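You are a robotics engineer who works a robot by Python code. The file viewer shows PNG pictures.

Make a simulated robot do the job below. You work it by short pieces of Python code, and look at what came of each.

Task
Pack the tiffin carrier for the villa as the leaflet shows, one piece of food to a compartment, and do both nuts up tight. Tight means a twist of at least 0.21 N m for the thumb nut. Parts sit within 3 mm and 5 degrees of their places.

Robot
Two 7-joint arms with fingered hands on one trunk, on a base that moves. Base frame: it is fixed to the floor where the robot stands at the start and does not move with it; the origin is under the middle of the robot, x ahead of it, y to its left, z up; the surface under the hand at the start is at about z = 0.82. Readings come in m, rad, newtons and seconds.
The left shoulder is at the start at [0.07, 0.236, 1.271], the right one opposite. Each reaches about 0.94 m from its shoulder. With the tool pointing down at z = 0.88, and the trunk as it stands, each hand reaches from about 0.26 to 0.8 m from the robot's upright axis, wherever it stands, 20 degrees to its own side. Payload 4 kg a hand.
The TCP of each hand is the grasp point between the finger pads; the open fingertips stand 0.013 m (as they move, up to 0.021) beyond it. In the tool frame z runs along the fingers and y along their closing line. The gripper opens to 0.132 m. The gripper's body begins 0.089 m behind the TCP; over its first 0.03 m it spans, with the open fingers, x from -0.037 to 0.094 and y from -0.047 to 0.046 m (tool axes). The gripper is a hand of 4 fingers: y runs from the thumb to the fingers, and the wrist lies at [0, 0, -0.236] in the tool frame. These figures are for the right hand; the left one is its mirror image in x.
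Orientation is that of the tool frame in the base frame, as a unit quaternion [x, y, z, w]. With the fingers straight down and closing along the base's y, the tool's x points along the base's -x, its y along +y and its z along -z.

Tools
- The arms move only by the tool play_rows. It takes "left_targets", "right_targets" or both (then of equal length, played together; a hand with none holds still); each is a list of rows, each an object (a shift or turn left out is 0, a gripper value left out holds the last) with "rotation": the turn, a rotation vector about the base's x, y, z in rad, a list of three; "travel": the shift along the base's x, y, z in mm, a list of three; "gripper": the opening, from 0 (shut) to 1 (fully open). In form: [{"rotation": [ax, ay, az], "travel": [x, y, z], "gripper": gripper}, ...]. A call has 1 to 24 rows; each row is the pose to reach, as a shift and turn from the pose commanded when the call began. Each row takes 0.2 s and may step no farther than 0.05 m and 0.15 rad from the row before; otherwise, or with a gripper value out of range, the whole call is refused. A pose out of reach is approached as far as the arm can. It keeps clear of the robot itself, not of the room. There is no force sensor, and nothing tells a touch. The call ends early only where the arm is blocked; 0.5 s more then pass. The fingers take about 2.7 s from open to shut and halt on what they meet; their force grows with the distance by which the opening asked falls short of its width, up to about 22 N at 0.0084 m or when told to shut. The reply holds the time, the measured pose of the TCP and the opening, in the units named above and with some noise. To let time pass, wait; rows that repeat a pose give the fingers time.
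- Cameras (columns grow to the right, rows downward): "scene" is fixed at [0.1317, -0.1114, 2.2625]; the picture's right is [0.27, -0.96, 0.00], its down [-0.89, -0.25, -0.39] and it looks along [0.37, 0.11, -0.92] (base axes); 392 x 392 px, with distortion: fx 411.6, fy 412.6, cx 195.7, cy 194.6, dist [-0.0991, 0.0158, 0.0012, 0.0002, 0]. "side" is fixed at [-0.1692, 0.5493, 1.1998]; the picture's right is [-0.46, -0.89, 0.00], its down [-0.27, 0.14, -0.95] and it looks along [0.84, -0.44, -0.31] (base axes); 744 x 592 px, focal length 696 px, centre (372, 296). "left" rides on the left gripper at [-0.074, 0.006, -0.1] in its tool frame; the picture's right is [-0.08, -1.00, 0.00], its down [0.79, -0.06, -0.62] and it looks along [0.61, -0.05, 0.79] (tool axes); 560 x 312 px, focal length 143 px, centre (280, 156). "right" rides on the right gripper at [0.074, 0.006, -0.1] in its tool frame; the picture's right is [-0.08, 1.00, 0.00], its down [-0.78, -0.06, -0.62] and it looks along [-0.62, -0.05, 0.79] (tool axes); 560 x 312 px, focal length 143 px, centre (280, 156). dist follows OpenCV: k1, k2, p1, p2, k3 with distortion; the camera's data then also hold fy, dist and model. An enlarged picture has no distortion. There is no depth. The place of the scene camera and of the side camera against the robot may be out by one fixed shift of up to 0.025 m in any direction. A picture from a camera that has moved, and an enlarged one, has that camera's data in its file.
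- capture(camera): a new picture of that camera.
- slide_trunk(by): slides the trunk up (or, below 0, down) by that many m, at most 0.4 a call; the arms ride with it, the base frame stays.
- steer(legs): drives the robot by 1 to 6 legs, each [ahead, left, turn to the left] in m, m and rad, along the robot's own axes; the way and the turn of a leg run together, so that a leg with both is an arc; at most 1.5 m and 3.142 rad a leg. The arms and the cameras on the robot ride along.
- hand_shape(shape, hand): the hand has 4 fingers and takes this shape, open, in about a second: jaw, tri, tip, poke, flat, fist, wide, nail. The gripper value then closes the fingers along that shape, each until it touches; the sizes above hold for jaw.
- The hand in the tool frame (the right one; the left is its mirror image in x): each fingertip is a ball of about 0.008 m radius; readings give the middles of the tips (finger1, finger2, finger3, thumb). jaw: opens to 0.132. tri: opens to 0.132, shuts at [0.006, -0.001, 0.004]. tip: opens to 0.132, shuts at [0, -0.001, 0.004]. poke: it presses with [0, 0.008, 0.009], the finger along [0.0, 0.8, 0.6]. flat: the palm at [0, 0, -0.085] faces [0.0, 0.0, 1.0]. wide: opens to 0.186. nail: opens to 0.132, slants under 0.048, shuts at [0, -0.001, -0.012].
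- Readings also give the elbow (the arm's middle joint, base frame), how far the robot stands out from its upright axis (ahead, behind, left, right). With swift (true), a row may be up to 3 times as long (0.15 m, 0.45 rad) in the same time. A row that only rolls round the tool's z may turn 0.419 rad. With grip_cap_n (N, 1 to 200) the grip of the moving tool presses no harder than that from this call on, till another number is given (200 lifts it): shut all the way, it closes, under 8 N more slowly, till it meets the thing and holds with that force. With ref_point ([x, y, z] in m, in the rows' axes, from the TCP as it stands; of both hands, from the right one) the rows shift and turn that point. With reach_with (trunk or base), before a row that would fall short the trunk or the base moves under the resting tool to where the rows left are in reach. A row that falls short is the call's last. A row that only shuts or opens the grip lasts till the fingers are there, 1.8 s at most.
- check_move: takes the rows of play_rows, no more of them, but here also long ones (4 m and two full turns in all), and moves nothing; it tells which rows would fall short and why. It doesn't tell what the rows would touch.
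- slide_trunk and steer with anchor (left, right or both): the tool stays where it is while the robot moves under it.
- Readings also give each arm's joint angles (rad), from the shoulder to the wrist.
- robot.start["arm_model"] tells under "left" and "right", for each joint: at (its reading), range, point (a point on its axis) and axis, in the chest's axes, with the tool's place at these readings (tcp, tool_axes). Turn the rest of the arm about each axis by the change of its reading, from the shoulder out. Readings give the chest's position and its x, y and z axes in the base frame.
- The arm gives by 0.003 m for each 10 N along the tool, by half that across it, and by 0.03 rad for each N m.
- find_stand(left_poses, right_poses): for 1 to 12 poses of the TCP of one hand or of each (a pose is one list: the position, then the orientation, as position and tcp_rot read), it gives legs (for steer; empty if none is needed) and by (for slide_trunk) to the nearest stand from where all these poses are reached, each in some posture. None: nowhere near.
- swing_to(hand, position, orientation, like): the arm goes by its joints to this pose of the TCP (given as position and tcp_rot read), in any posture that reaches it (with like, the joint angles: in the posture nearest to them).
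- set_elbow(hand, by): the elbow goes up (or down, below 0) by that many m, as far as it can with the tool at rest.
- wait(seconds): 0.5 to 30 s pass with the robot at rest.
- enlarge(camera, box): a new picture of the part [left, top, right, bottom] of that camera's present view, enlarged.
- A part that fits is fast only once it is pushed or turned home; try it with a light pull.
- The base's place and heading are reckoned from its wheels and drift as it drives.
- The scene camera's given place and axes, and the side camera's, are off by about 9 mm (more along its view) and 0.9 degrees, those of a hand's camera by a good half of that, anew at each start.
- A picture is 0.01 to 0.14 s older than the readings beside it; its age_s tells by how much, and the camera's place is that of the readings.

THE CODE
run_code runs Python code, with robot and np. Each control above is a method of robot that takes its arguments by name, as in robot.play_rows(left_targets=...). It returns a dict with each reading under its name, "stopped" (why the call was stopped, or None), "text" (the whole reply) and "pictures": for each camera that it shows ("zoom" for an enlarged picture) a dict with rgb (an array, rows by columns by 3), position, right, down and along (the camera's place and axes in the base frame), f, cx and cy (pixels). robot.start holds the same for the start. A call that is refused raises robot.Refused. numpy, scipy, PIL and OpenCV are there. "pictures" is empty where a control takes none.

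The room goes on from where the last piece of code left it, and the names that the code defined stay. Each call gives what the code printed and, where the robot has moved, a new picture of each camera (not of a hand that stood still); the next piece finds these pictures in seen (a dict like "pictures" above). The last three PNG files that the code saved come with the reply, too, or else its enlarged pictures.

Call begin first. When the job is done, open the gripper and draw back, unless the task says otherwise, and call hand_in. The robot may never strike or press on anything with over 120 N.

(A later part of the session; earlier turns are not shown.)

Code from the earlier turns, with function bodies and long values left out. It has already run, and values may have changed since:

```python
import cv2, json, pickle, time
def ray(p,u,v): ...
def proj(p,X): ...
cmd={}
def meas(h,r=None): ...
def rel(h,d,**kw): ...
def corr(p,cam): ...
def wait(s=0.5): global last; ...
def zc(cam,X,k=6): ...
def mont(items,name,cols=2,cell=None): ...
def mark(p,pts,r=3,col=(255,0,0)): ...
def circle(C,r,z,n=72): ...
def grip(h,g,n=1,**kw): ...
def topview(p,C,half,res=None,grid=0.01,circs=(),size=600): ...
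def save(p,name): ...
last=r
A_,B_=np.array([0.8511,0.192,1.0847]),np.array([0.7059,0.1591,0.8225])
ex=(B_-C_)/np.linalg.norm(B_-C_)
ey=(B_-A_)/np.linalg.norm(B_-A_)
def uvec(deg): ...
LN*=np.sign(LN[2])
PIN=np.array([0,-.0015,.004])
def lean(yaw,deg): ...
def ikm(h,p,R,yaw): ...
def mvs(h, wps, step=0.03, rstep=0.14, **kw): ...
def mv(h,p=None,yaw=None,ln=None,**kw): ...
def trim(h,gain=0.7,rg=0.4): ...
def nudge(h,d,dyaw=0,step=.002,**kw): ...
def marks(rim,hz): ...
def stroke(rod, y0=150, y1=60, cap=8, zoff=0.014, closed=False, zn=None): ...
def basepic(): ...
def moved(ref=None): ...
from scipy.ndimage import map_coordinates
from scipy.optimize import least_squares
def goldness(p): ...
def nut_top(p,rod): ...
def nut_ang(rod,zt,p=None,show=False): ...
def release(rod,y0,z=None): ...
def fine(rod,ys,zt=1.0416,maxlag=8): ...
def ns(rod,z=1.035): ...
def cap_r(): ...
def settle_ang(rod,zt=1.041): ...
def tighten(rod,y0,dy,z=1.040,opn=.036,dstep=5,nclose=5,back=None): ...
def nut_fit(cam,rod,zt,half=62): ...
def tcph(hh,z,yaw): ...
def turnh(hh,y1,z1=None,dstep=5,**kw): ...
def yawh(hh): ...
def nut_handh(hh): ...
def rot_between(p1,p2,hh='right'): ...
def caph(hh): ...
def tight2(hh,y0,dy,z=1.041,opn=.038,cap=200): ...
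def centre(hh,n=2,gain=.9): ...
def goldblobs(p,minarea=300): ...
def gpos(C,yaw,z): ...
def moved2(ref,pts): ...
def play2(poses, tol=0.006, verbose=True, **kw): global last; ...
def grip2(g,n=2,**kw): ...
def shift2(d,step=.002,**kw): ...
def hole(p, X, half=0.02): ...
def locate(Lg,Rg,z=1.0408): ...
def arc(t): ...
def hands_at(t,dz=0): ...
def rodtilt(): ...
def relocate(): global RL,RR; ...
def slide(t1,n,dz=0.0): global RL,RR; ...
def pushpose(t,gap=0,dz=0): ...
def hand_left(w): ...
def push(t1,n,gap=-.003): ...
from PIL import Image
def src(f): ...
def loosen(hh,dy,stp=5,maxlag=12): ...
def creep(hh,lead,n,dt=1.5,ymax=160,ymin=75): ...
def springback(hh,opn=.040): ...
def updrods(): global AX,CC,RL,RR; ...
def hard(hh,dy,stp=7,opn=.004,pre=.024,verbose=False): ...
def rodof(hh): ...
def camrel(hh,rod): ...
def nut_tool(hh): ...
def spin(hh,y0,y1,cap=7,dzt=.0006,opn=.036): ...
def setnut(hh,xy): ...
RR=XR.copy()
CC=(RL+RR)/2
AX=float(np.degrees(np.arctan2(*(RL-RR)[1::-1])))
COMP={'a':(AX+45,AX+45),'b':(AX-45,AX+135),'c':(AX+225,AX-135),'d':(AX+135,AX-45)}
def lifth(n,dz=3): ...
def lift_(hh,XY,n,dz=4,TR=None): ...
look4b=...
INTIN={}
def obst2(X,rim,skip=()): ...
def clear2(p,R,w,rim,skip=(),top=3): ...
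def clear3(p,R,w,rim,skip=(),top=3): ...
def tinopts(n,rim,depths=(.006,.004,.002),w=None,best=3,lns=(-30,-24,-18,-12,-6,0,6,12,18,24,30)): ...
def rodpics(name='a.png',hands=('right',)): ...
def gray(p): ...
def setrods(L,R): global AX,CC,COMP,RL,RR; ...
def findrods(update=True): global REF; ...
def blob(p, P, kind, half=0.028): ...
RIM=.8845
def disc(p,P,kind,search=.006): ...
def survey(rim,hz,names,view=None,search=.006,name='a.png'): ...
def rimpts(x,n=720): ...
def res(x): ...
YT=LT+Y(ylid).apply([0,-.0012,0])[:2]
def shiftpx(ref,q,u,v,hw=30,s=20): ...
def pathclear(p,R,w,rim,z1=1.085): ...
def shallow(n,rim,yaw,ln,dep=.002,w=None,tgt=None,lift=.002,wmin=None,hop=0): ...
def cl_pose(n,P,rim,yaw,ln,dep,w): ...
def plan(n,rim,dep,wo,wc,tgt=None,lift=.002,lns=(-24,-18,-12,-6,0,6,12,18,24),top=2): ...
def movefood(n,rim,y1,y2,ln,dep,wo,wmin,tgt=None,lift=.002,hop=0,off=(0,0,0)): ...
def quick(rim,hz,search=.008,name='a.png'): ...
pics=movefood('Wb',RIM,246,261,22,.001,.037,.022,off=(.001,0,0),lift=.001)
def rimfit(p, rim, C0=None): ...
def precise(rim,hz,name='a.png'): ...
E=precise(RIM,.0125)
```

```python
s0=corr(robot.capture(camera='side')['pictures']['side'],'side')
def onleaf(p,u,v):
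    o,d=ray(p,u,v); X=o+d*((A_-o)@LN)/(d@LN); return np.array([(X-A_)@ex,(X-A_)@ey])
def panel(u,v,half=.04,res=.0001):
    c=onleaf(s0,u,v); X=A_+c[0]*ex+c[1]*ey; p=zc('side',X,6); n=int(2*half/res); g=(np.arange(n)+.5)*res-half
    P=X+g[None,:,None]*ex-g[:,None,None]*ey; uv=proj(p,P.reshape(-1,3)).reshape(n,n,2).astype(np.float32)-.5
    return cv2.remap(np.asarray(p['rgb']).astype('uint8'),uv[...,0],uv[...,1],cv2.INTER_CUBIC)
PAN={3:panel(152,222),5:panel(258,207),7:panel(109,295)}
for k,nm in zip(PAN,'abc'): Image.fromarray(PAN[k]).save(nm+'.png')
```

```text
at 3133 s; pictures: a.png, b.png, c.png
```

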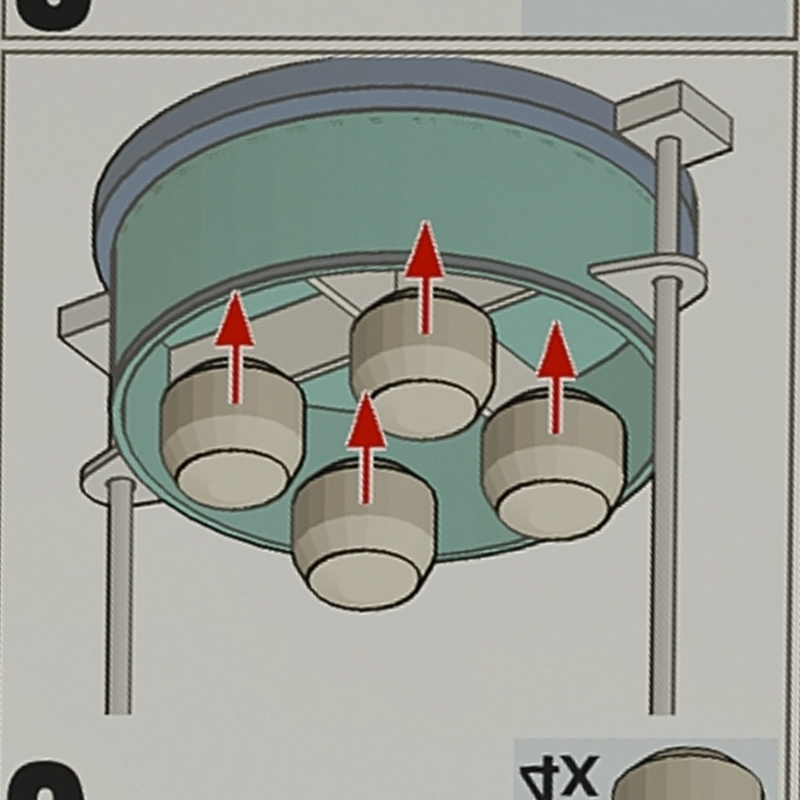

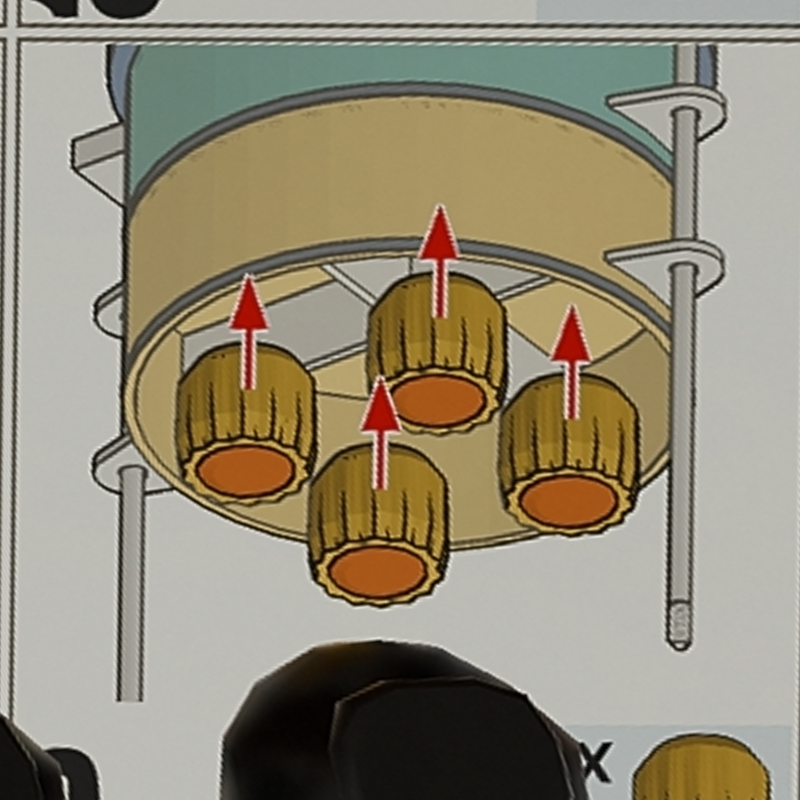

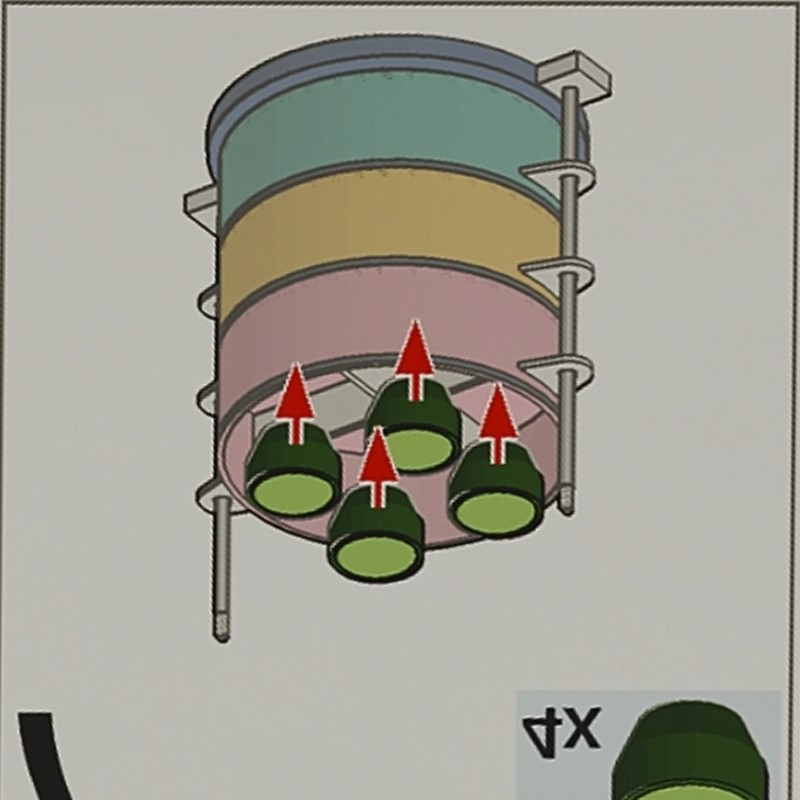

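```python
def stdpose(cn):
    ang,yaw=COMP[cn]; sg=1 if lean(yaw,10).apply([0,0,1])@uvec(ang)>0 else -1; return yaw,sg
def held_err(n,rim,P):
    p=zc('right',P,2.4); Ct,r_,k,m=rimfit(p,rim); X,rr,q=disc(p,P,n[0],.005)
    e=(X-Ct)[:2]-.043*uvec(COMP[n[1]][0])[:2]; print('   err',np.round(e*1000,1),'rim r',round(r_*1000,1),k,round(m,2),'disc',round(rr*1000,1),round(q,2)); return e
def tune(n,rim,e0,dep,wo,wmin,ln=6,hop=0):
    h='right'; yaw,sg=stdpose(n[1]); R=lean(yaw,sg*ln); P=INTIN[n].copy(); p=P-[0,0,dep]-R.apply(PIN)
    pc=pathclear(p,R,wo,rim); assert pc>2.5,pc
    grip(h,wo/.132,1,grip_cap_n=4); zs=1.085
    mv(h,np.r_[p[:2],zs],yaw,sg*ln,verbose=False)
    trim(h); mv(h,np.r_[p[:2],rim+.022],verbose=False,step=.015)
    trim(h,.5); mv(h,p+[0,0,.012],verbose=False,step=.008); wait(.5)
    trim(h,.5); mv(h,p,step=.002,tol=.006,verbose=False); wait(.5); print(n,'known',np.round(e0*1000,1),'arm err',np.round((meas(h)[0]-p)*1000,1))
    eb=held_err(n,rim,P); bias=eb-e0
    grip(h,.18,3,grip_cap_n=4); wait(.5); assert last['right_grip_width']>wmin,last['right_grip_width']
    if hop: nudge(h,[0,0,hop*1000],step=.003,verbose=False); wait(.5); nudge(h,[0,0,-hop*1000],step=.002,verbose=False); wait(.5)
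    for it in range(3):
        e=held_err(n,rim,P)-bias
        if np.linalg.norm(e)<.0005 or np.linalg.norm(e)>.005: break
        nudge(h,[0,0,.8],verbose=False); nudge(h,[*(-e*1000),0],step=.001,verbose=False); nudge(h,[0,0,-.8],verbose=False); wait(.5)
    grip(h,wo/.132,2); wait(.5); e=held_err(n,rim,P)-bias; print('  after release',np.round(e*1000,1))
    rel(h,[0,0,.03],step=.006,verbose=False); mv(h,np.r_[cmd[h][0][:2],zs],verbose=False); print('  carrier',moved())
    INTIN[n]=np.r_[marks(rim,0)[n[1]][:2],P[2]]
for n in ('Wb','Wa'): tune(n,RIM,E[n],.002,.038,.022)
E=precise(RIM,.0125); print({n:np.round(E[n]*1000,1) for n in E})
```

```text
Wb known [2.4 0.1] arm err [-0.4 -0.2 -0.8]
   err [3.1 2.8] rim r 72.7 80 0.22 disc 14.7 1.0
   err [3.7 2.3] rim r 72.2 80 0.16 disc 14.4 0.99
   err [0.3 2.9] rim r 71.4 80 0.15 disc 14.3 0.99
   err [-0.3  1. ] rim r 69.8 77 0.24 disc 14.6 0.99
  after release [-1.1 -1.7]
  carrier [(0, 0, 1.0), (0, 0, 1.0)]
Wa known [-0.9  1.1] arm err [ 0.6 -0.2 -1.1]
   err [1.2 0.8] rim r 72.4 58 0.11 disc 15.0 0.88
   err [ 1.5 -0.2] rim r 72.4 57 0.09 disc 14.6 0.85
   err [ 1.7 -0.4] rim r 72.4 58 0.12 disc 14.6 0.86
   err [ 1.5 -0.1] rim r 72.4 62 0.13 disc 15.0 0.88
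  after release [-0.7  0.3]
  carrier [(0, 0, 1.0), (0, 0, 1.0)]
tin centre off [-1.73  0.02] r 71.88 140 0.1
   Wc [1.8 0.5] r 15.0 0.96
   Wb [0.2 1.4] r 15.0 0.94
   Wa [-0.5  0.4] r 15.0 0.9
   Wd [ 1.7 -0.9] r 15.0 0.94
tin centre off [-0.9  -0.42] r 71.65 180 0.13
   Wc [1.2 0.1] r 15.0 0.97
   Wb [-0.8  1. ] r 15.0 0.96
   Wa [-1.2  0.1] r 15.0 0.95
   Wd [ 1.1 -1.5] r 15.1 0.95
{'Wc': array([1.5, 0.3]), 'Wb': array([-0.3,  1.2]), 'Wa': array([-0.8,  0.3]), 'Wd': array([ 1.4, -1.2])}
at 3180 s; pictures: scene, side, a.png
```

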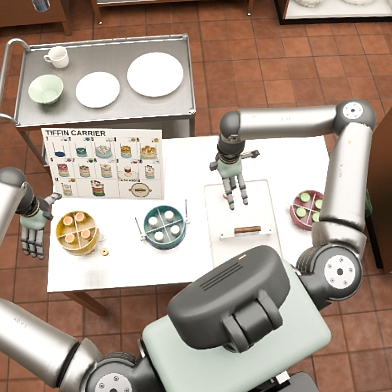

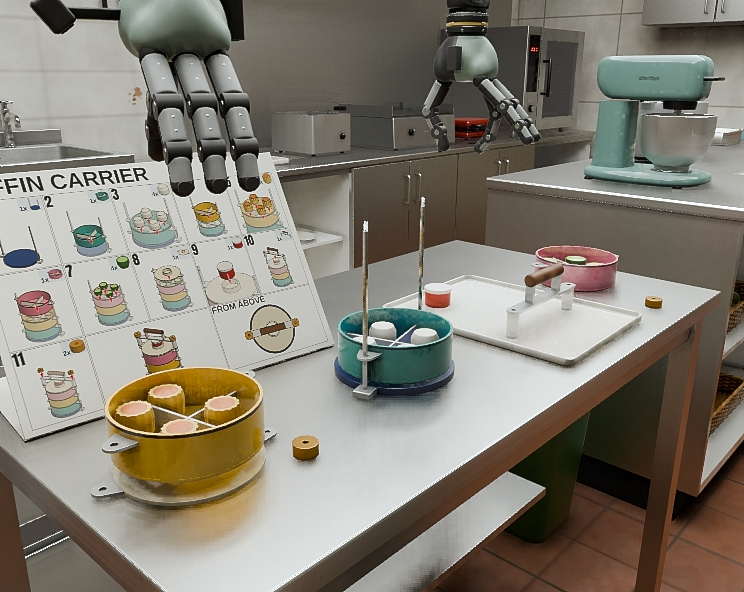

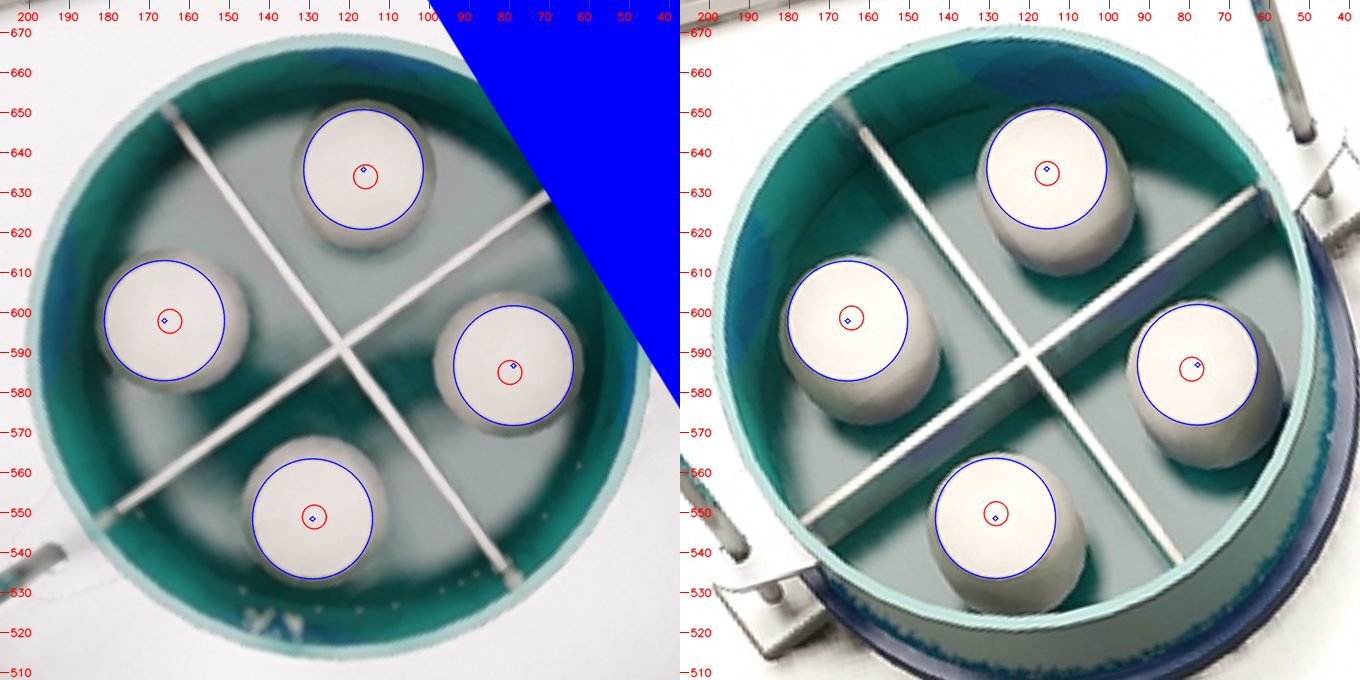

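```python
def rimfit(p,rim,C0=None,rfix=None):
    C0=CC if C0 is None else C0; G=np.asarray(p['rgb']).astype(float).sum(2)/3; th=np.radians(np.arange(0,360,2.)); rs=np.arange(.068,.0795,.0001); P=[]
    for t in th:
        pts=np.c_[C0[0]+rs*np.cos(t),C0[1]+rs*np.sin(t),np.full(len(rs),rim)]; uv=proj(p,pts)
        if uv.min()<1 or uv[:,0].max()>G.shape[1]-1 or uv[:,1].max()>G.shape[0]-1: continue
        g=map_coordinates(G,[uv[:,1]-.5,uv[:,0]-.5],order=1); d=g[8:]-g[:-8]; k=np.argmax(d[:65])
        if d[k]>12: P.append(pts[k+4,:2])
    P=np.array(P); s=least_squares(lambda x:(np.hypot(*(P-x[:2]).T)-(rfix or x[2]))*1000,[C0[0],C0[1],.072],loss='cauchy',f_scale=.3,x_scale=.001)
    return np.r_[s.x[:2],rim],rfix or s.x[2],len(P),float(np.median(np.abs(s.fun)))
def held_err(n,rim,P):
    p=zc('right',P,2.4); Ct,r_,k,m=rimfit(p,rim,rfix=.072); X,rr,q=disc(p,P,n[0],.005)
    e=(X-Ct)[:2]-.043*uvec(COMP[n[1]][0])[:2]; print('   err',np.round(e*1000,1),k,round(m,2),'disc',round(rr*1000,1),round(q,2)); return e
for n in ('Wd','Wc','Wb'): tune(n,RIM,E[n],.002,.038,.022)
E=precise(RIM,.0125); print({n:np.round(E[n]*1000,1) for n in E})
```

```text
Wd known [ 1.4 -1.2] arm err [-1.1 -0.  -1.3]
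   err [ 1.3 -2.5] 81 0.24 disc 14.8 1.0
   err [-0.9 -2.4] 84 0.15 disc 14.4 0.98
   err [ 0.  -0.4] 87 0.16 disc 14.4 0.98
   err [ 0.  -1.4] 89 0.13 disc 14.3 0.97
   err [-0.  -1.3] 82 0.13 disc 14.7 1.0
  after release [0.1 0. ]
  carrier [(0, 0, 1.0), (0, 0, 1.0)]
Wc known [1.5 0.3] arm err [ 0.2  0.2 -0.1]
   err [-0.2  0.8] 73 0.2 disc 14.7 0.98
   err [0.1 2. ] 69 0.18 disc 14.3 0.96
   err [-2.1  1. ] 68 0.13 disc 14.3 0.95
   err [-1.   0.1] 70 0.13 disc 14.4 0.95
   err [-2.3 -0.6] 73 0.17 disc 14.8 0.98
  after release [-0.7 -1. ]
  carrier [(0, 0, 1.0), (0, 0, 1.0)]
Wb known [-0.3  1.2] arm err [-0.5  0.  -0.5]
   err [0.5 2.9] 81 0.22 disc 14.8 1.0
   err [3.  2.6] 81 0.12 disc 14.2 0.96
   err [0.3 2. ] 79 0.1 disc 14.3 0.95
   err [1.  1.9] 80 0.11 disc 14.2 0.96
   err [0.6 1.9] 78 0.16 disc 14.7 1.0
  after release [-0.1  0.1]
  carrier [(0, 0, 1.0), (0, 0, 1.0)]
tin centre off [-1.31 -0.61] r 71.86 140 0.12
   Wc [-0.6 -0.7] r 15.0 0.96
   Wb [0.4 0.2] r 15.0 0.93
   Wa [-0.5  0.4] r 15.0 0.9
   Wd [0.4 0.5] r 15.0 0.94
tin centre off [-0.89 -0.41] r 71.66 180 0.13
   Wc [-1.3 -1.1] r 14.9 0.97
   Wb [-0.4 -0.2] r 15.0 0.96
   Wa [-1.3  0.1] r 15.0 0.95
   Wd [-0.1  0. ] r 15.0 0.96
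{'Wc': array([-1. , -0.9]), 'Wb': array([-0.,  0.]), 'Wa': array([-0.9,  0.2]), 'Wd': array([0.2, 0.2])}
at 3258 s; pictures: scene, side, a.png
```

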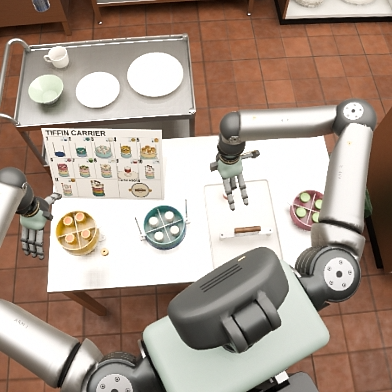

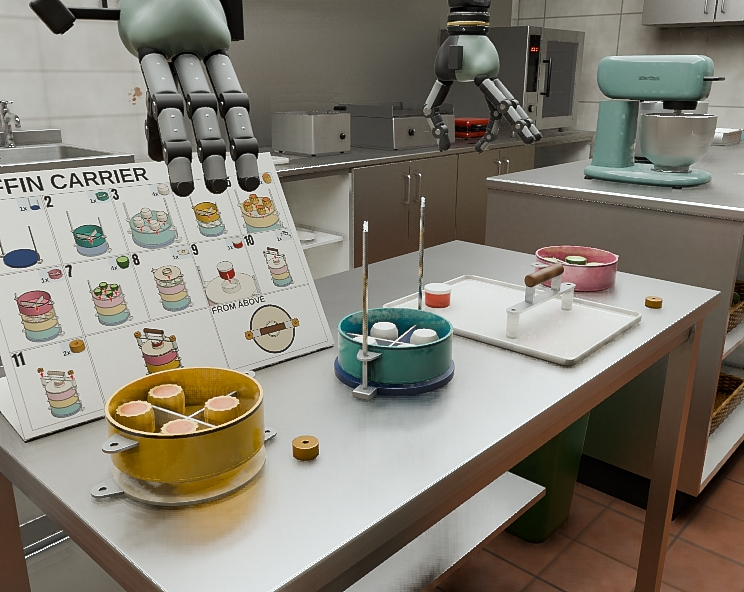

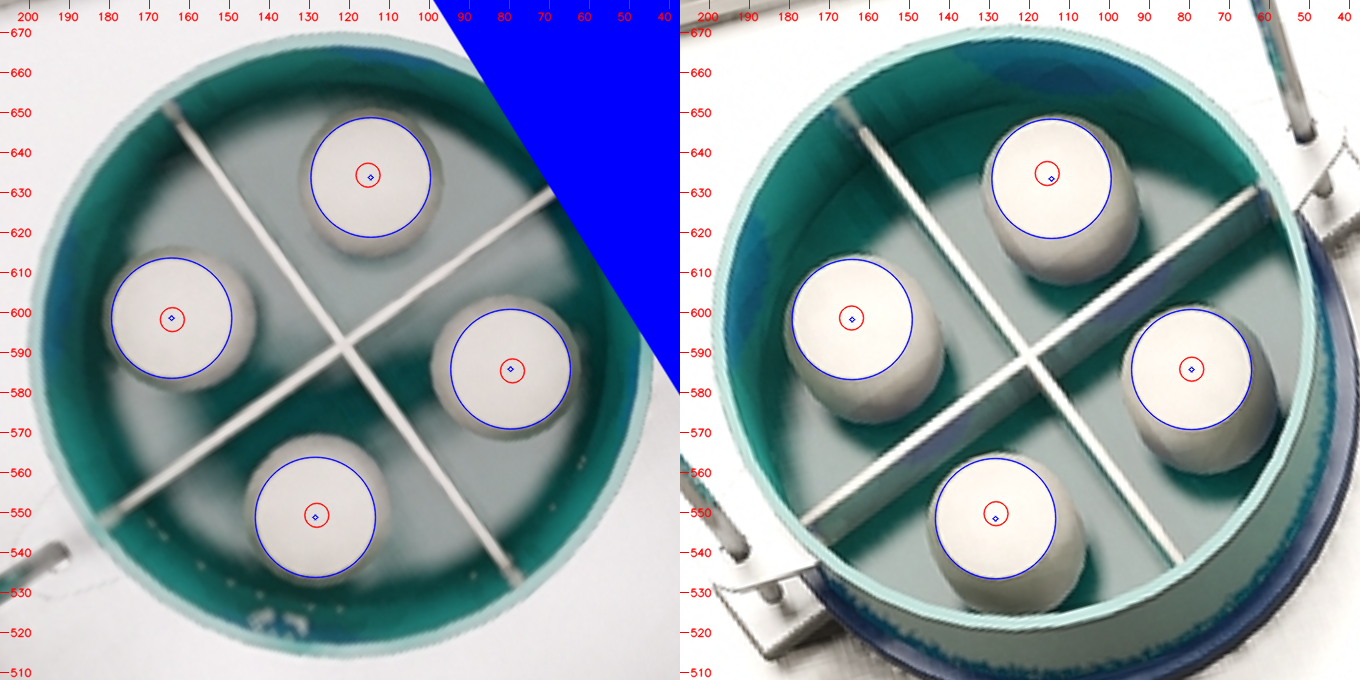

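```python
WE=dict(E); INTIN.clear()
mv('right',[*(RR[:2]-.11*uvec(AX)[:2]),1.11],AX,0)
mv('left',[*YT,.98],86.7,0,step=.02); trim('left'); mv('left',[*YT,.93],step=.012); wait(.5)
zr=.8935; p=zc('left',[*YT,zr-.01],1.6); Ct,r_,k,m=rimfit(p,zr,np.r_[YT,zr]); print(Ct,r_,k,m)
ps=zc('scene',[*YT,zr],4)
ze=zr-.0087; pred=[np.r_[Ct[:2],ze]+uvec(121.7)*s*.088 for s in(1,-1)]
mont([topview(zc('left',c_,5),c_,.015,size=400,circs=[(c_,.0039)]) for c_ in pred]+[topview(p,Ct,.1,size=400,circs=[(Ct,.072)])],'a.png',3)
```

```text
t=3258.9 right p=[ 0.7092 -0.0376  1.1111] rpy=[ -0.26   0.26 126.66] w=0.0368 q=[ 1.881  0.728 -2.075  1.899 -1.222  0.119 -0.342] stop=None err mm [-1.6 -0.8  1.1]
t=3261.1 left p=[0.4843 0.4211 0.9782] rpy=[-0.41  0.23 86.76] w=0.1728 q=[ 1.522  0.431 -2.086  1.035 -1.072  0.225 -1.689] stop=None err mm [-1.9  0.9 -1.8]
t=3263.2 left p=[0.4859 0.4195 0.9324] rpy=[ 0.08 -0.08 86.6 ] w=0.1728 q=[ 1.429  0.367 -2.112  0.908 -1.007  0.236 -1.716] stop=None err mm [-0.3 -0.7  2.4]
[0.4848 0.4185 0.8935] 0.07218339941854407 178 0.09895904105580722
at 3264 s; pictures: scene, right, left, side, a.png
```

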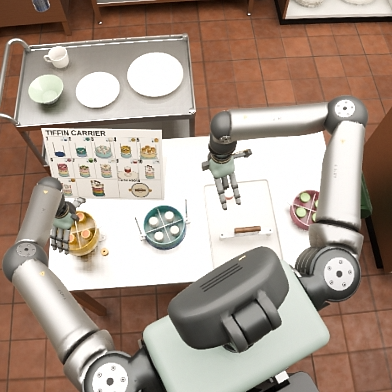

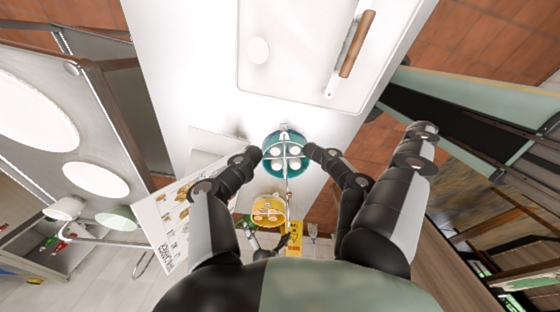

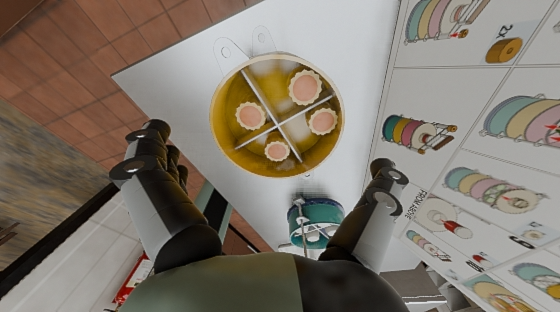

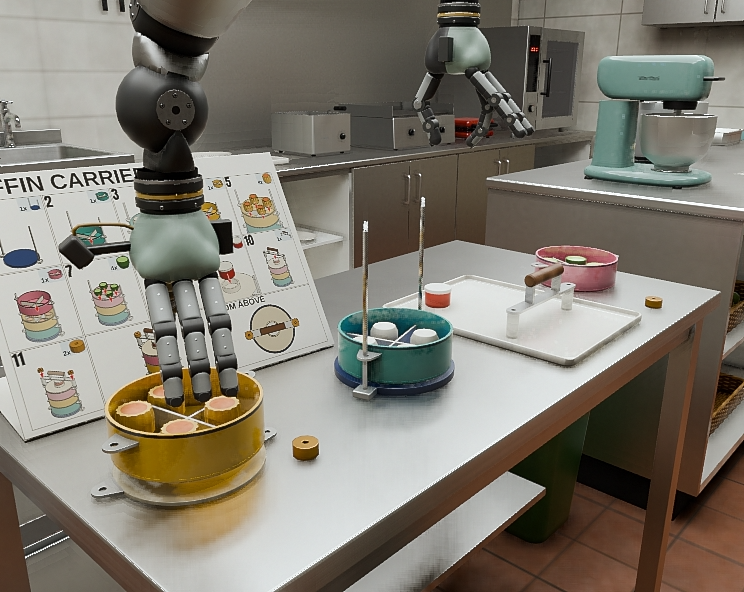

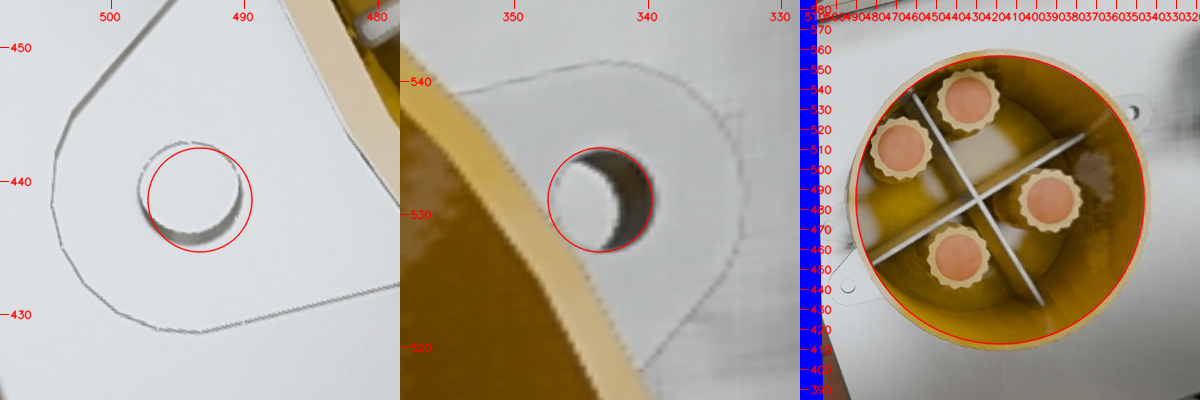

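```python
YG=np.array([.4853,.4192]); yw=86.45
trim('left',.5); mv('left',[*YG,.888],yw,step=.006,verbose=False); wait(.5)
trim('left',.5); mv('left',[*YG,.8765],step=.003); wait(.5)
grip('left',0.84,1,grip_cap_n=22); grip('left',0.70,4); wait(.5); print(last['left_grip_width'],last['left_fingertips'])
a=zc('side',[*YT,.85],3)
rel('left',[0,0,.02],step=.004); wait(.5); b=zc('side',[*YT,.85],3); mont([a,b],'c.png')
findrods(); yw=AX-35
mvs('left',[([*YG,.98],None,None),([.48,.38,1.11],yw,None),([.53,.26,1.11],None,None),([*CC[:2],1.11],None,None)],step=.018)
trim('left'); mv('left',[*CC[:2],1.07],step=.01,verbose=False)
trim('left',.5); mv('left',[*CC[:2],1.047],step=.004); wait(.7)
D=look4b(1.047,'left','a.png')
```

```text
t=3267.7 left p=[0.4849 0.4204 0.8768] rpy=[ 0.08 -0.08 86.6 ] w=0.1728 q=[ 1.306  0.267 -2.159  0.689 -0.925  0.297 -1.761] stop=None err mm [-0.4  1.2  0.3]
0.1529 [[-0.0226, 0.0803, 0.0014], [0.0006, 0.0838, 0.0001], [0.0239, 0.0803, 0.0012], [-0.0001, -0.0866, -0.0033]]
t=3272.7 left p=[0.4866 0.4212 0.8977] rpy=[-0.32 -0.17 86.51] w=0.1375 q=[ 1.356  0.312 -2.135  0.782 -0.953  0.265 -1.745] stop=None err mm [1.3 2.  1.2]
match [0.94, 0.98, 0.96, 0.97] z 1.0402 1.0401 res 0.19 0.15
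RL [0.541  0.1931] RR [0.6454 0.0517] len 175.82 AX 126.43 CC [0.5932 0.1224] off [-8.1 -1.8]
t=3280.5 left p=[0.5949 0.1223 1.1102] rpy=[ 0.08 -0.24 91.21] w=0.13 q=[ 1.768  0.037 -1.941  1.466 -1.232  0.227 -0.85 ] stop=None err mm [ 1.7 -0.1  0.2]
t=3283.5 left p=[0.5919 0.1219 1.0479] rpy=[ 0.24 -0.08 91.46] w=0.13 q=[ 1.658  0.014 -2.     1.405 -1.161  0.154 -0.874] stop=None err mm [-1.3 -0.5  0.9]
at 3284 s; pictures: scene, left, side, c.png, a.png
```

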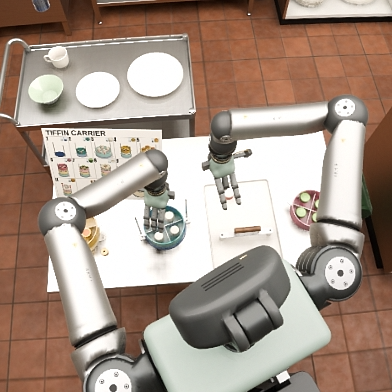

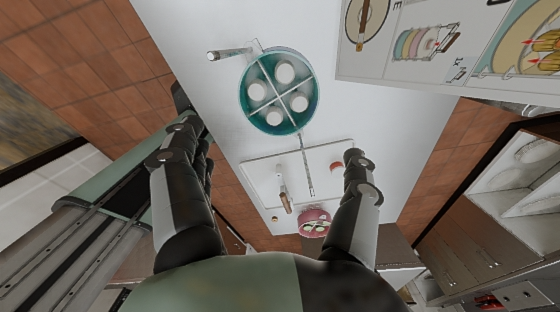

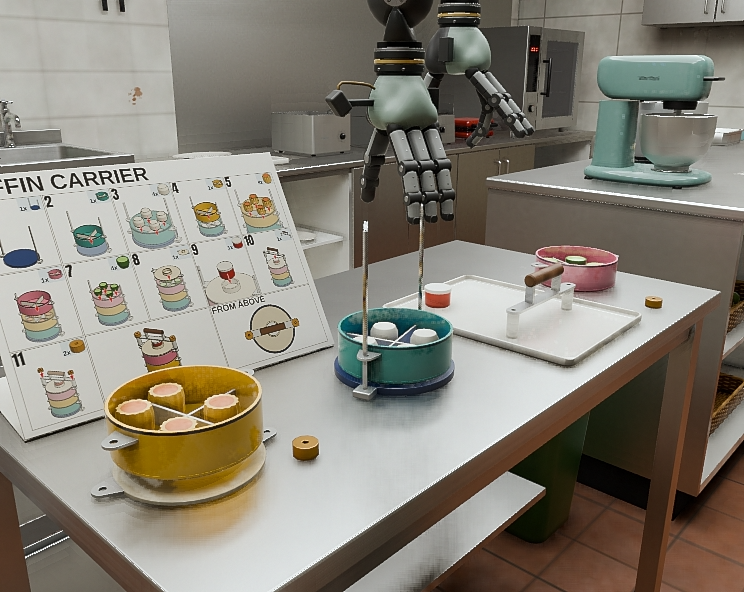

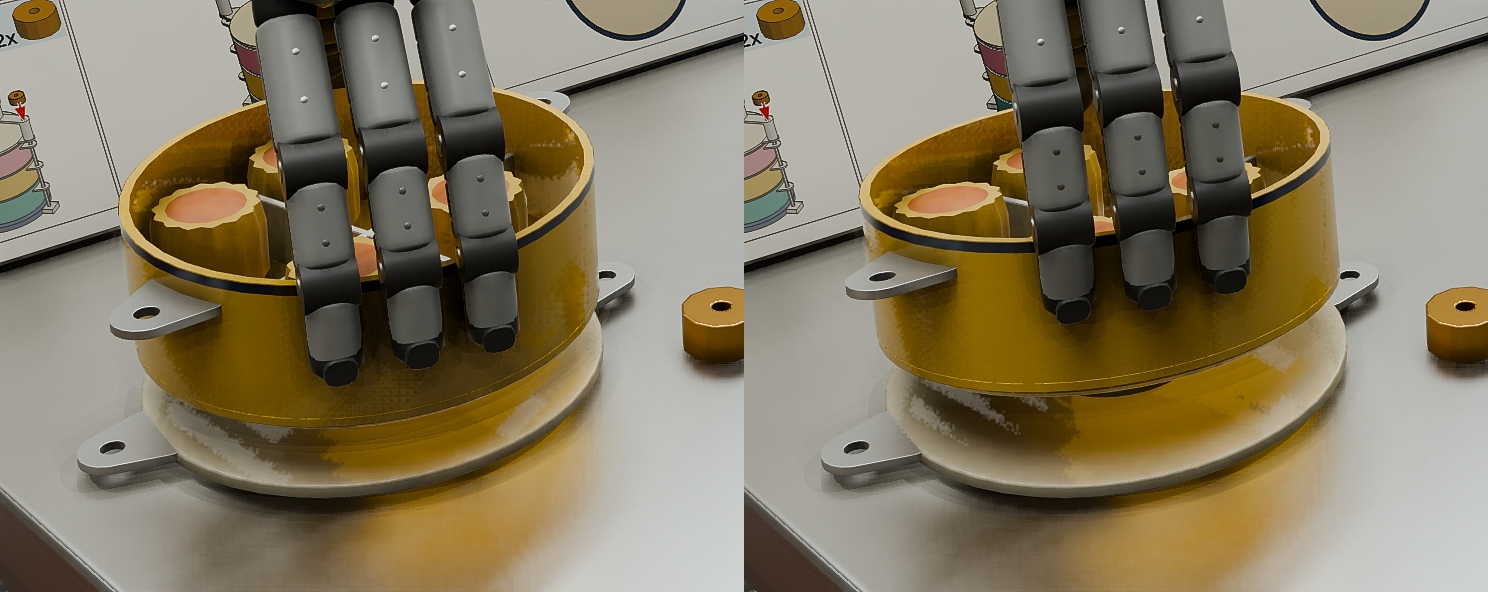

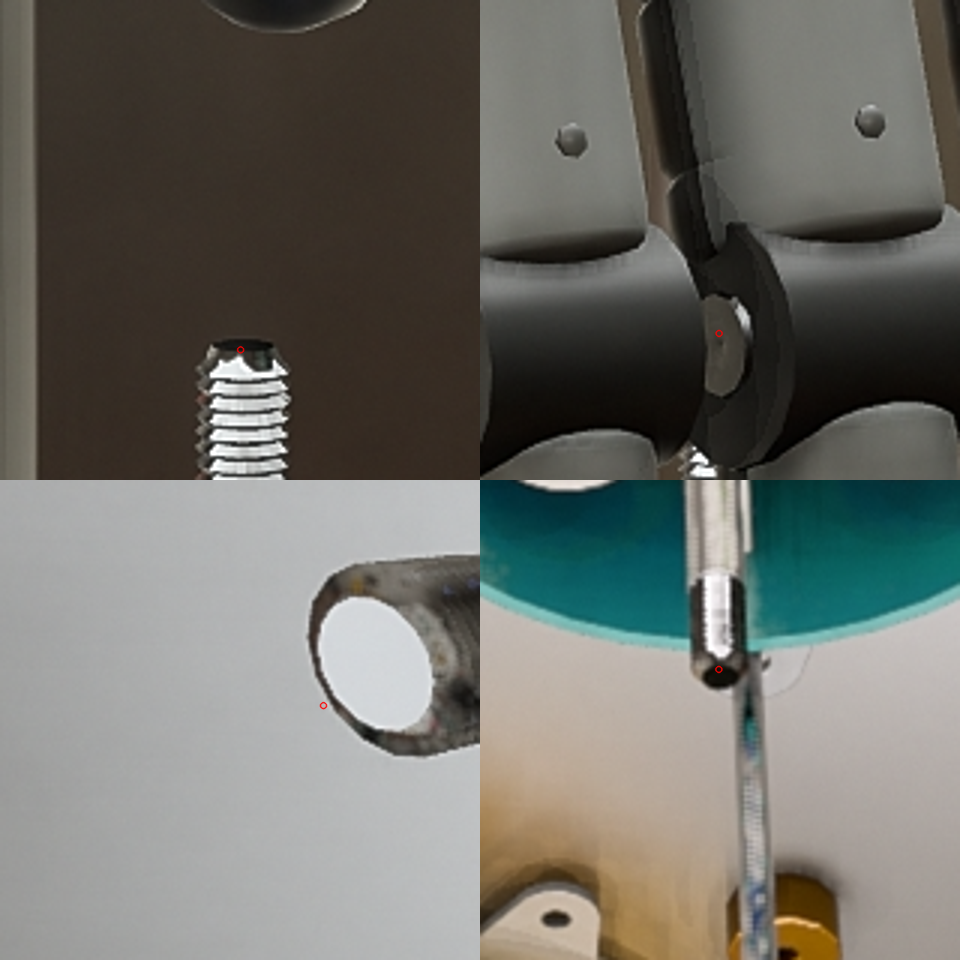

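```python
mvs('left',[([*CC[:2],1.11],None,None),([.53,.26,1.11],None,None),([.48,.38,1.10],86.5,None)],step=.025)
grip('left',.93,2)
mv('left',[*YT,.98],86.5,0,step=.02,verbose=False); trim('left'); mv('left',[*YT,.935],step=.012); wait(.5)
zr=.8955; p=zc('left',[*YT,zr-.01],1.6); Ct,r_,k,m=rimfit(p,zr,np.r_[YT,zr]); print(Ct,r_,k,m)
Ct,r_,k,m=rimfit(p,zr,Ct); print(Ct,r_,k,m)
ze=zr-.0087; pred=[np.r_[Ct[:2],ze]+uvec(121.5)*s*.088 for s in(1,-1)]
mont([topview(zc('left',c_,5),c_,.015,size=400,circs=[(c_,.0039)]) for c_ in pred]+[topview(p,Ct,.1,size=400,circs=[(Ct,.072)])],'a.png',3)
q=zc('side',[*YT,.85],3); save(mark(q,circle(Ct,.075,zr,48),1.5),'b.png')
```

```text
t=3288.3 left p=[0.4797 0.3807 1.0999] rpy=[ 0.08  0.08 86.84] w=0.13 q=[ 1.838  0.503 -2.169  1.408 -1.141  0.304 -1.459] stop=None err mm [-0.3  0.7 -0.1]
t=3292.8 left p=[0.4868 0.4188 0.9337] rpy=[-0.01  0.32 86.19] w=0.1729 q=[ 1.475  0.358 -2.196  0.937 -0.965  0.295 -1.669] stop=None err mm [ 0.6 -1.4 -1.3]
[0.4906 0.4201 0.8955] 0.07145998969430054 151 0.2560757441295858
[0.4909 0.42   0.8955] 0.07148885878774186 180 0.14384950114807588
at 3293 s; pictures: scene, left, side, a.png, b.png
```

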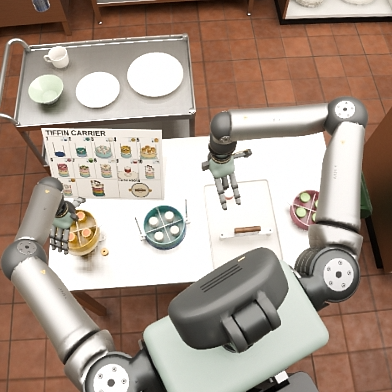

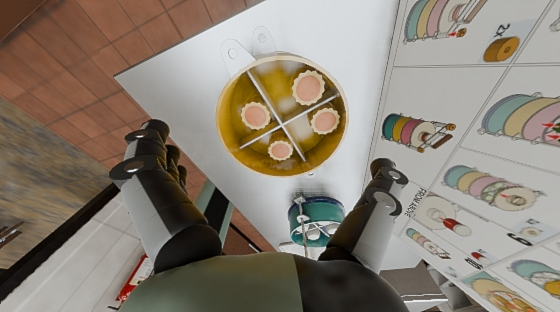

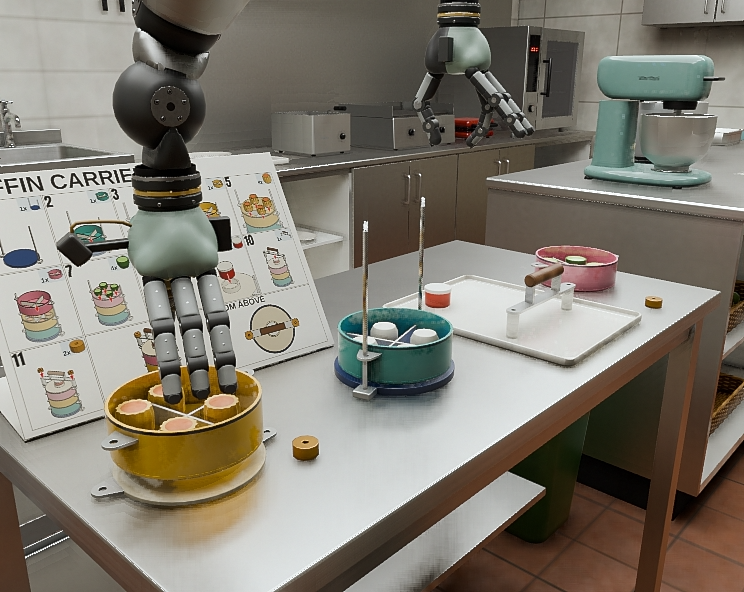

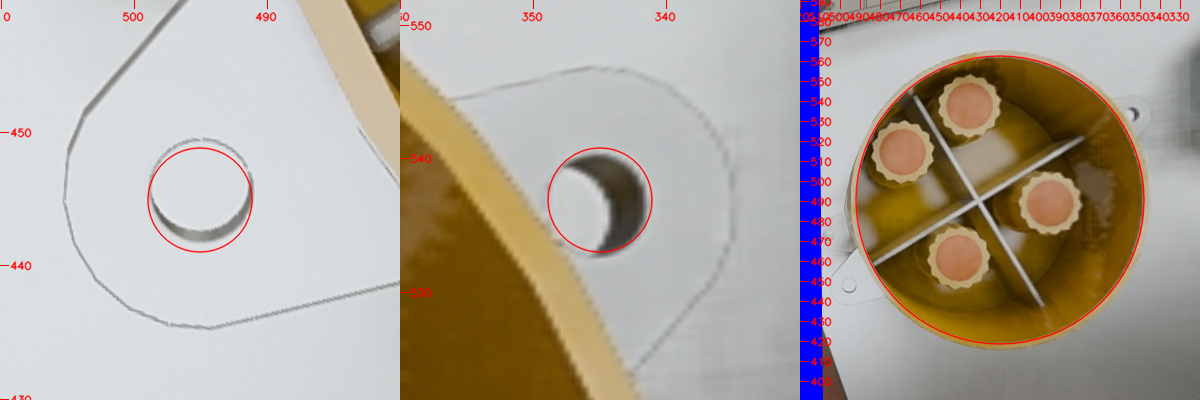

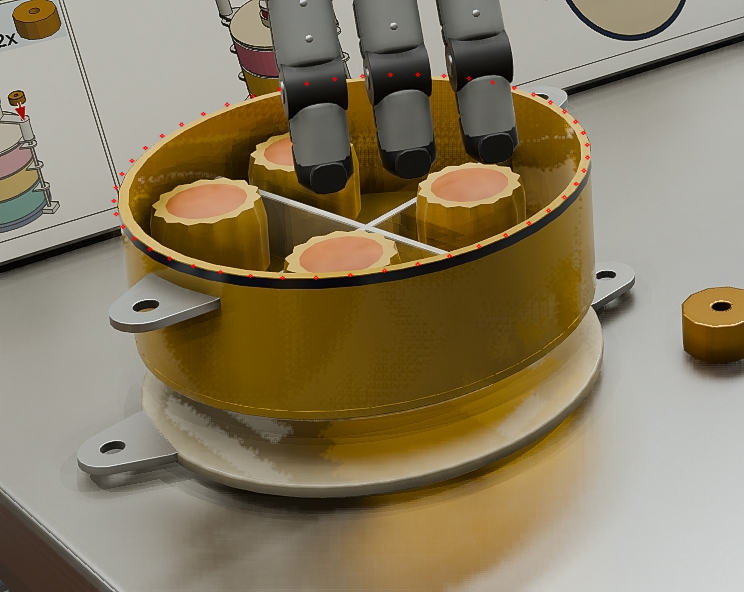

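```python
YG=np.array([.4908,.4195]); yw=86.2
trim('left',.5); mv('left',[*YG,.895],yw,step=.006,verbose=False); wait(.5)
trim('left',.5); mv('left',[*YG,.8835],step=.003); wait(.5)
grip('left',0.84,1,grip_cap_n=22); print(last['left_grip_width'],last['left_fingertips'])
grip('left',0.70,4); wait(.5); print(last['left_grip_width'],last['left_fingertips'])
grip('left',0.70,4); wait(.5); print(last['left_grip_width'],last['left_fingertips'])
a=zc('side',[*YT,.85],3)
rel('left',[0,0,.008],step=.002); wait(1.5); print(last['left_grip_width'],last['left_fingertips']); b=zc('side',[*YT,.85],3); mont([a,b],'c.png')
print('near ear',shiftpx(a,b,150,308,s=40),'far ear',shiftpx(a,b,552,100,hw=18,s=40),'finger',shiftpx(a,b,412,250,s=40))
```

```text
t=3297.2 left p=[0.4904 0.4199 0.883 ] rpy=[ 0.01 -0.16 86.27] w=0.1729 q=[ 1.353  0.276 -2.192  0.747 -0.922  0.311 -1.723] stop=None err mm [-0.4  0.4 -0.5]
0.1603 [[-0.0228, 0.0849, -0.0023], [0.0003, 0.0839, -0.0017], [0.0226, 0.0852, -0.0025], [-0.0008, -0.087, -0.0035]]
0.1413 [[-0.0235, 0.074, 0.0043], [0.0005, 0.0788, 0.0027], [0.0229, 0.0755, 0.0049], [0.0001, -0.0848, -0.0018]]
0.1392 [[-0.0235, 0.074, 0.0043], [0.0002, 0.0771, 0.0032], [0.0235, 0.0748, 0.0049], [0.0001, -0.0848, -0.0018]]
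t=3303.5 left p=[0.4902 0.4194 0.8896] rpy=[ 0.08 -0.08 86.27] w=0.134 q=[ 1.37   0.295 -2.183  0.785 -0.932  0.297 -1.717] stop=None err mm [-0.6 -0.1 -1.9]
0.1341 [[-0.0229, 0.0714, 0.0048], [-0.0003, 0.0782, 0.0027], [0.0231, 0.0734, 0.0047], [0.0005, -0.0876, -0.0032]]
near ear (0, -12) far ear (0, -16) finger (0, -17)
at 3305 s; pictures: scene, left, side, c.png
```

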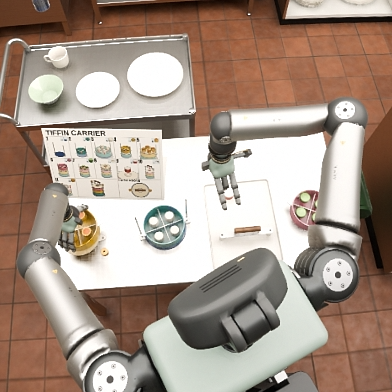

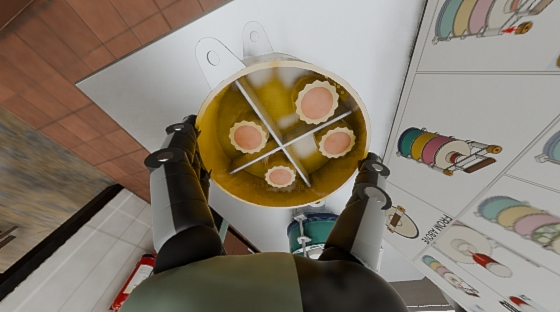

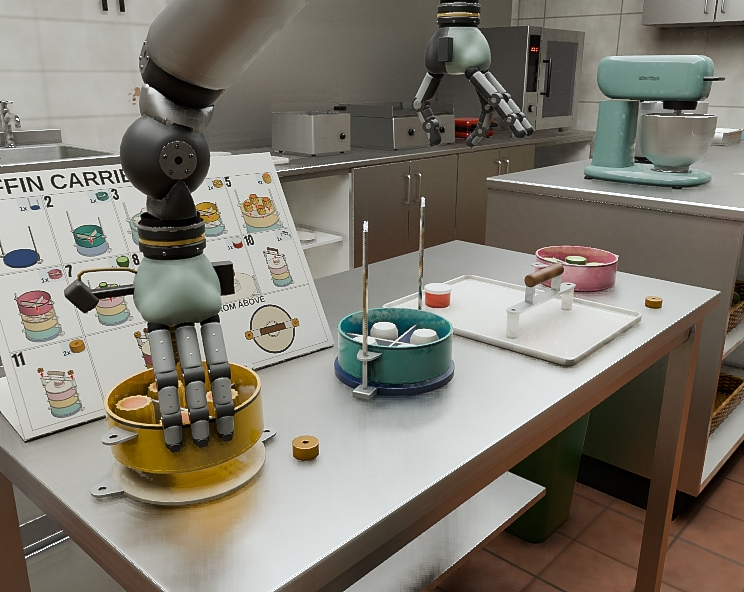

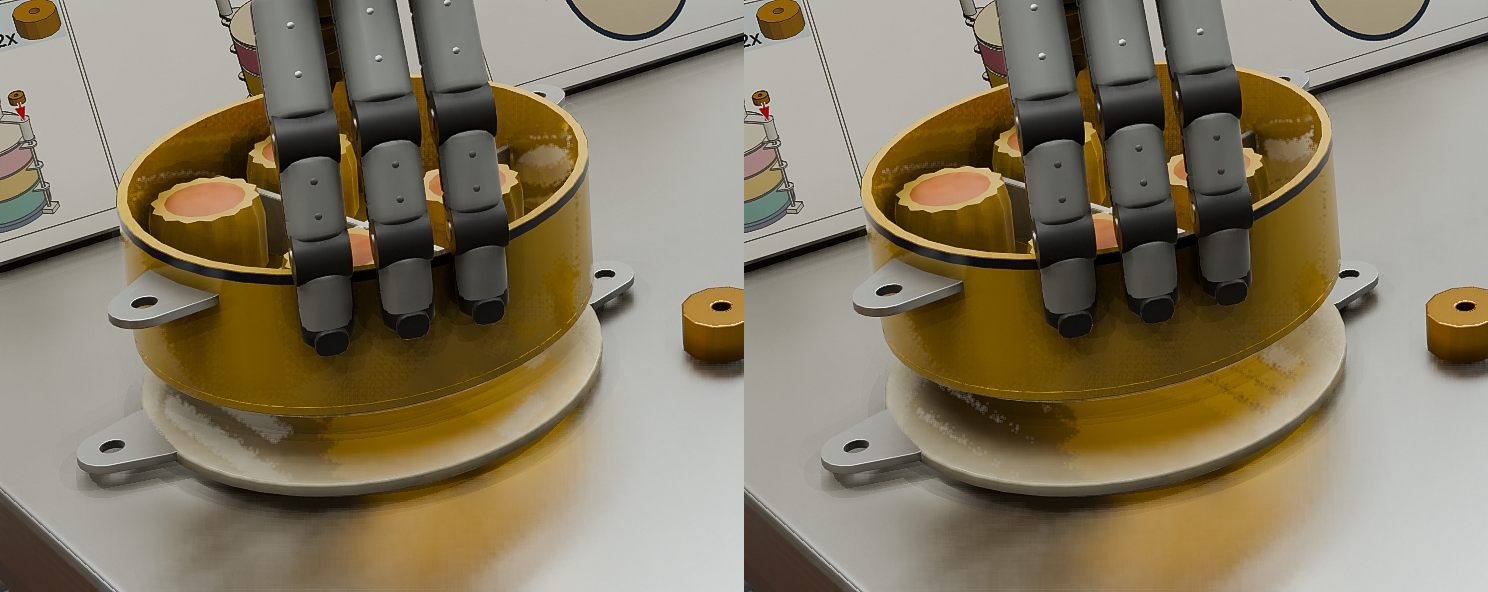

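```python
rel('left',[0,0,-.008],step=.002); wait(.5)
grip('left',.82,2,grip_cap_n=14); grip('left',.93,2); wait(.5)
mv('left',cmd['left'][0]+[0,0,.045],step=.008,verbose=False); wait(.5)
p=zc('left',[*YT,zr-.01],1.6); Ct,r_,k,m=rimfit(p,.895,np.r_[YG,zr]); Ct,r_,k,m=rimfit(p,.895,Ct); print(Ct,r_,k,m)
ze=.895-.0087; pred=[np.r_[Ct[:2],ze]+uvec(121.2)*s*.088 for s in(1,-1)]
mont([topview(zc('left',c_,5),c_,.015,size=400,circs=[(c_,.0039)]) for c_ in pred]+[topview(p,Ct,.1,size=400,circs=[(Ct,.072)])],'a.png',3)
YG=Ct[:2]-uvec(-3.8)[:2]*.0008
trim('left',.5); mv('left',[*YG,.895],yw,step=.006,verbose=False); wait(.5)
trim('left',.5); mv('left',[*YG,.8835],step=.003); wait(.5)
grip('left',0.86,1,grip_cap_n=14); print(last['left_grip_width'],last['left_fingertips'])
for k in range(3): grip('left',0.72,4); wait(1); print(last['left_grip_width'],last['left_fingertips'])
a=zc('side',[*YT,.85],3)
rel('left',[0,0,.008],step=.002); wait(1.5); print(last['left_grip_width'],last['left_fingertips']); b=zc('side',[*YT,.85],3)
print('near ear',shiftpx(a,b,145,303,s=40),'far ear',shiftpx(a,b,548,96,hw=18,s=40),'finger',shiftpx(a,b,412,250,s=40))
wait(5); print(last['left_grip_width'],last['left_fingertips']); b=zc('side',[*YT,.85],3); mont([a,b],'c.png')
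print('near ear',shiftpx(a,b,145,303,s=40),'far ear',shiftpx(a,b,548,96,hw=18,s=40),'finger',shiftpx(a,b,412,250,s=40))
```

```text
t=3306.3 left p=[0.4907 0.4201 0.8868] rpy=[-0.15 -0.33 86.27] w=0.136 q=[ 1.356  0.279 -2.19   0.752 -0.923  0.309 -1.724] stop=None err mm [-0.1  0.6  3.3]
[0.4933 0.4194 0.895 ] 0.0714369941649511 180 0.11939931611399529
t=3315.5 left p=[0.4923 0.4194 0.8823] rpy=[ 0.01 -0.16 86.19] w=0.1706 q=[ 1.347  0.267 -2.192  0.73  -0.923  0.318 -1.728] stop=None err mm [-0.2 -0.1 -1.2]
0.1597 [[-0.0225, 0.0882, -0.004], [-0.0005, 0.0883, -0.0035], [0.0228, 0.0877, -0.0031], [0.0005, -0.0889, -0.0049]]
0.1498 [[-0.0226, 0.078, 0.002], [0.0, 0.0823, 0.0004], [0.0235, 0.0792, 0.0005], [-0.0002, -0.0824, -0.0013]]
0.1501 [[-0.0226, 0.078, 0.002], [0.0, 0.0823, 0.0004], [0.0232, 0.0786, 0.0024], [-0.0002, -0.0824, -0.0013]]
0.1489 [[-0.0229, 0.078, 0.0017], [-0.0004, 0.081, 0.0013], [0.0232, 0.0786, 0.0024], [0.0004, -0.0827, -0.0005]]
t=3324.8 left p=[0.4936 0.4201 0.8901] rpy=[-0.08 -0.08 86.35] w=0.1489 q=[ 1.367  0.281 -2.185  0.761 -0.935  0.307 -1.723] stop=None err mm [ 1.1  0.6 -1.4]
0.1489 [[-0.0229, 0.078, 0.0017], [-0.0004, 0.081, 0.0013], [0.0226, 0.0781, 0.0025], [0.0004, -0.0827, -0.0005]]
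near ear (-3, -19) far ear (-2, -16) finger (-3, -20)
0.1504 [[-0.0229, 0.078, 0.0017], [-0.0004, 0.081, 0.0013], [0.0226, 0.0781, 0.0025], [0.0004, -0.0827, -0.0005]]
near ear (-4, -20) far ear (-2, -16) finger (-3, -20)
at 3331 s; pictures: scene, left, side, a.png, c.png
```

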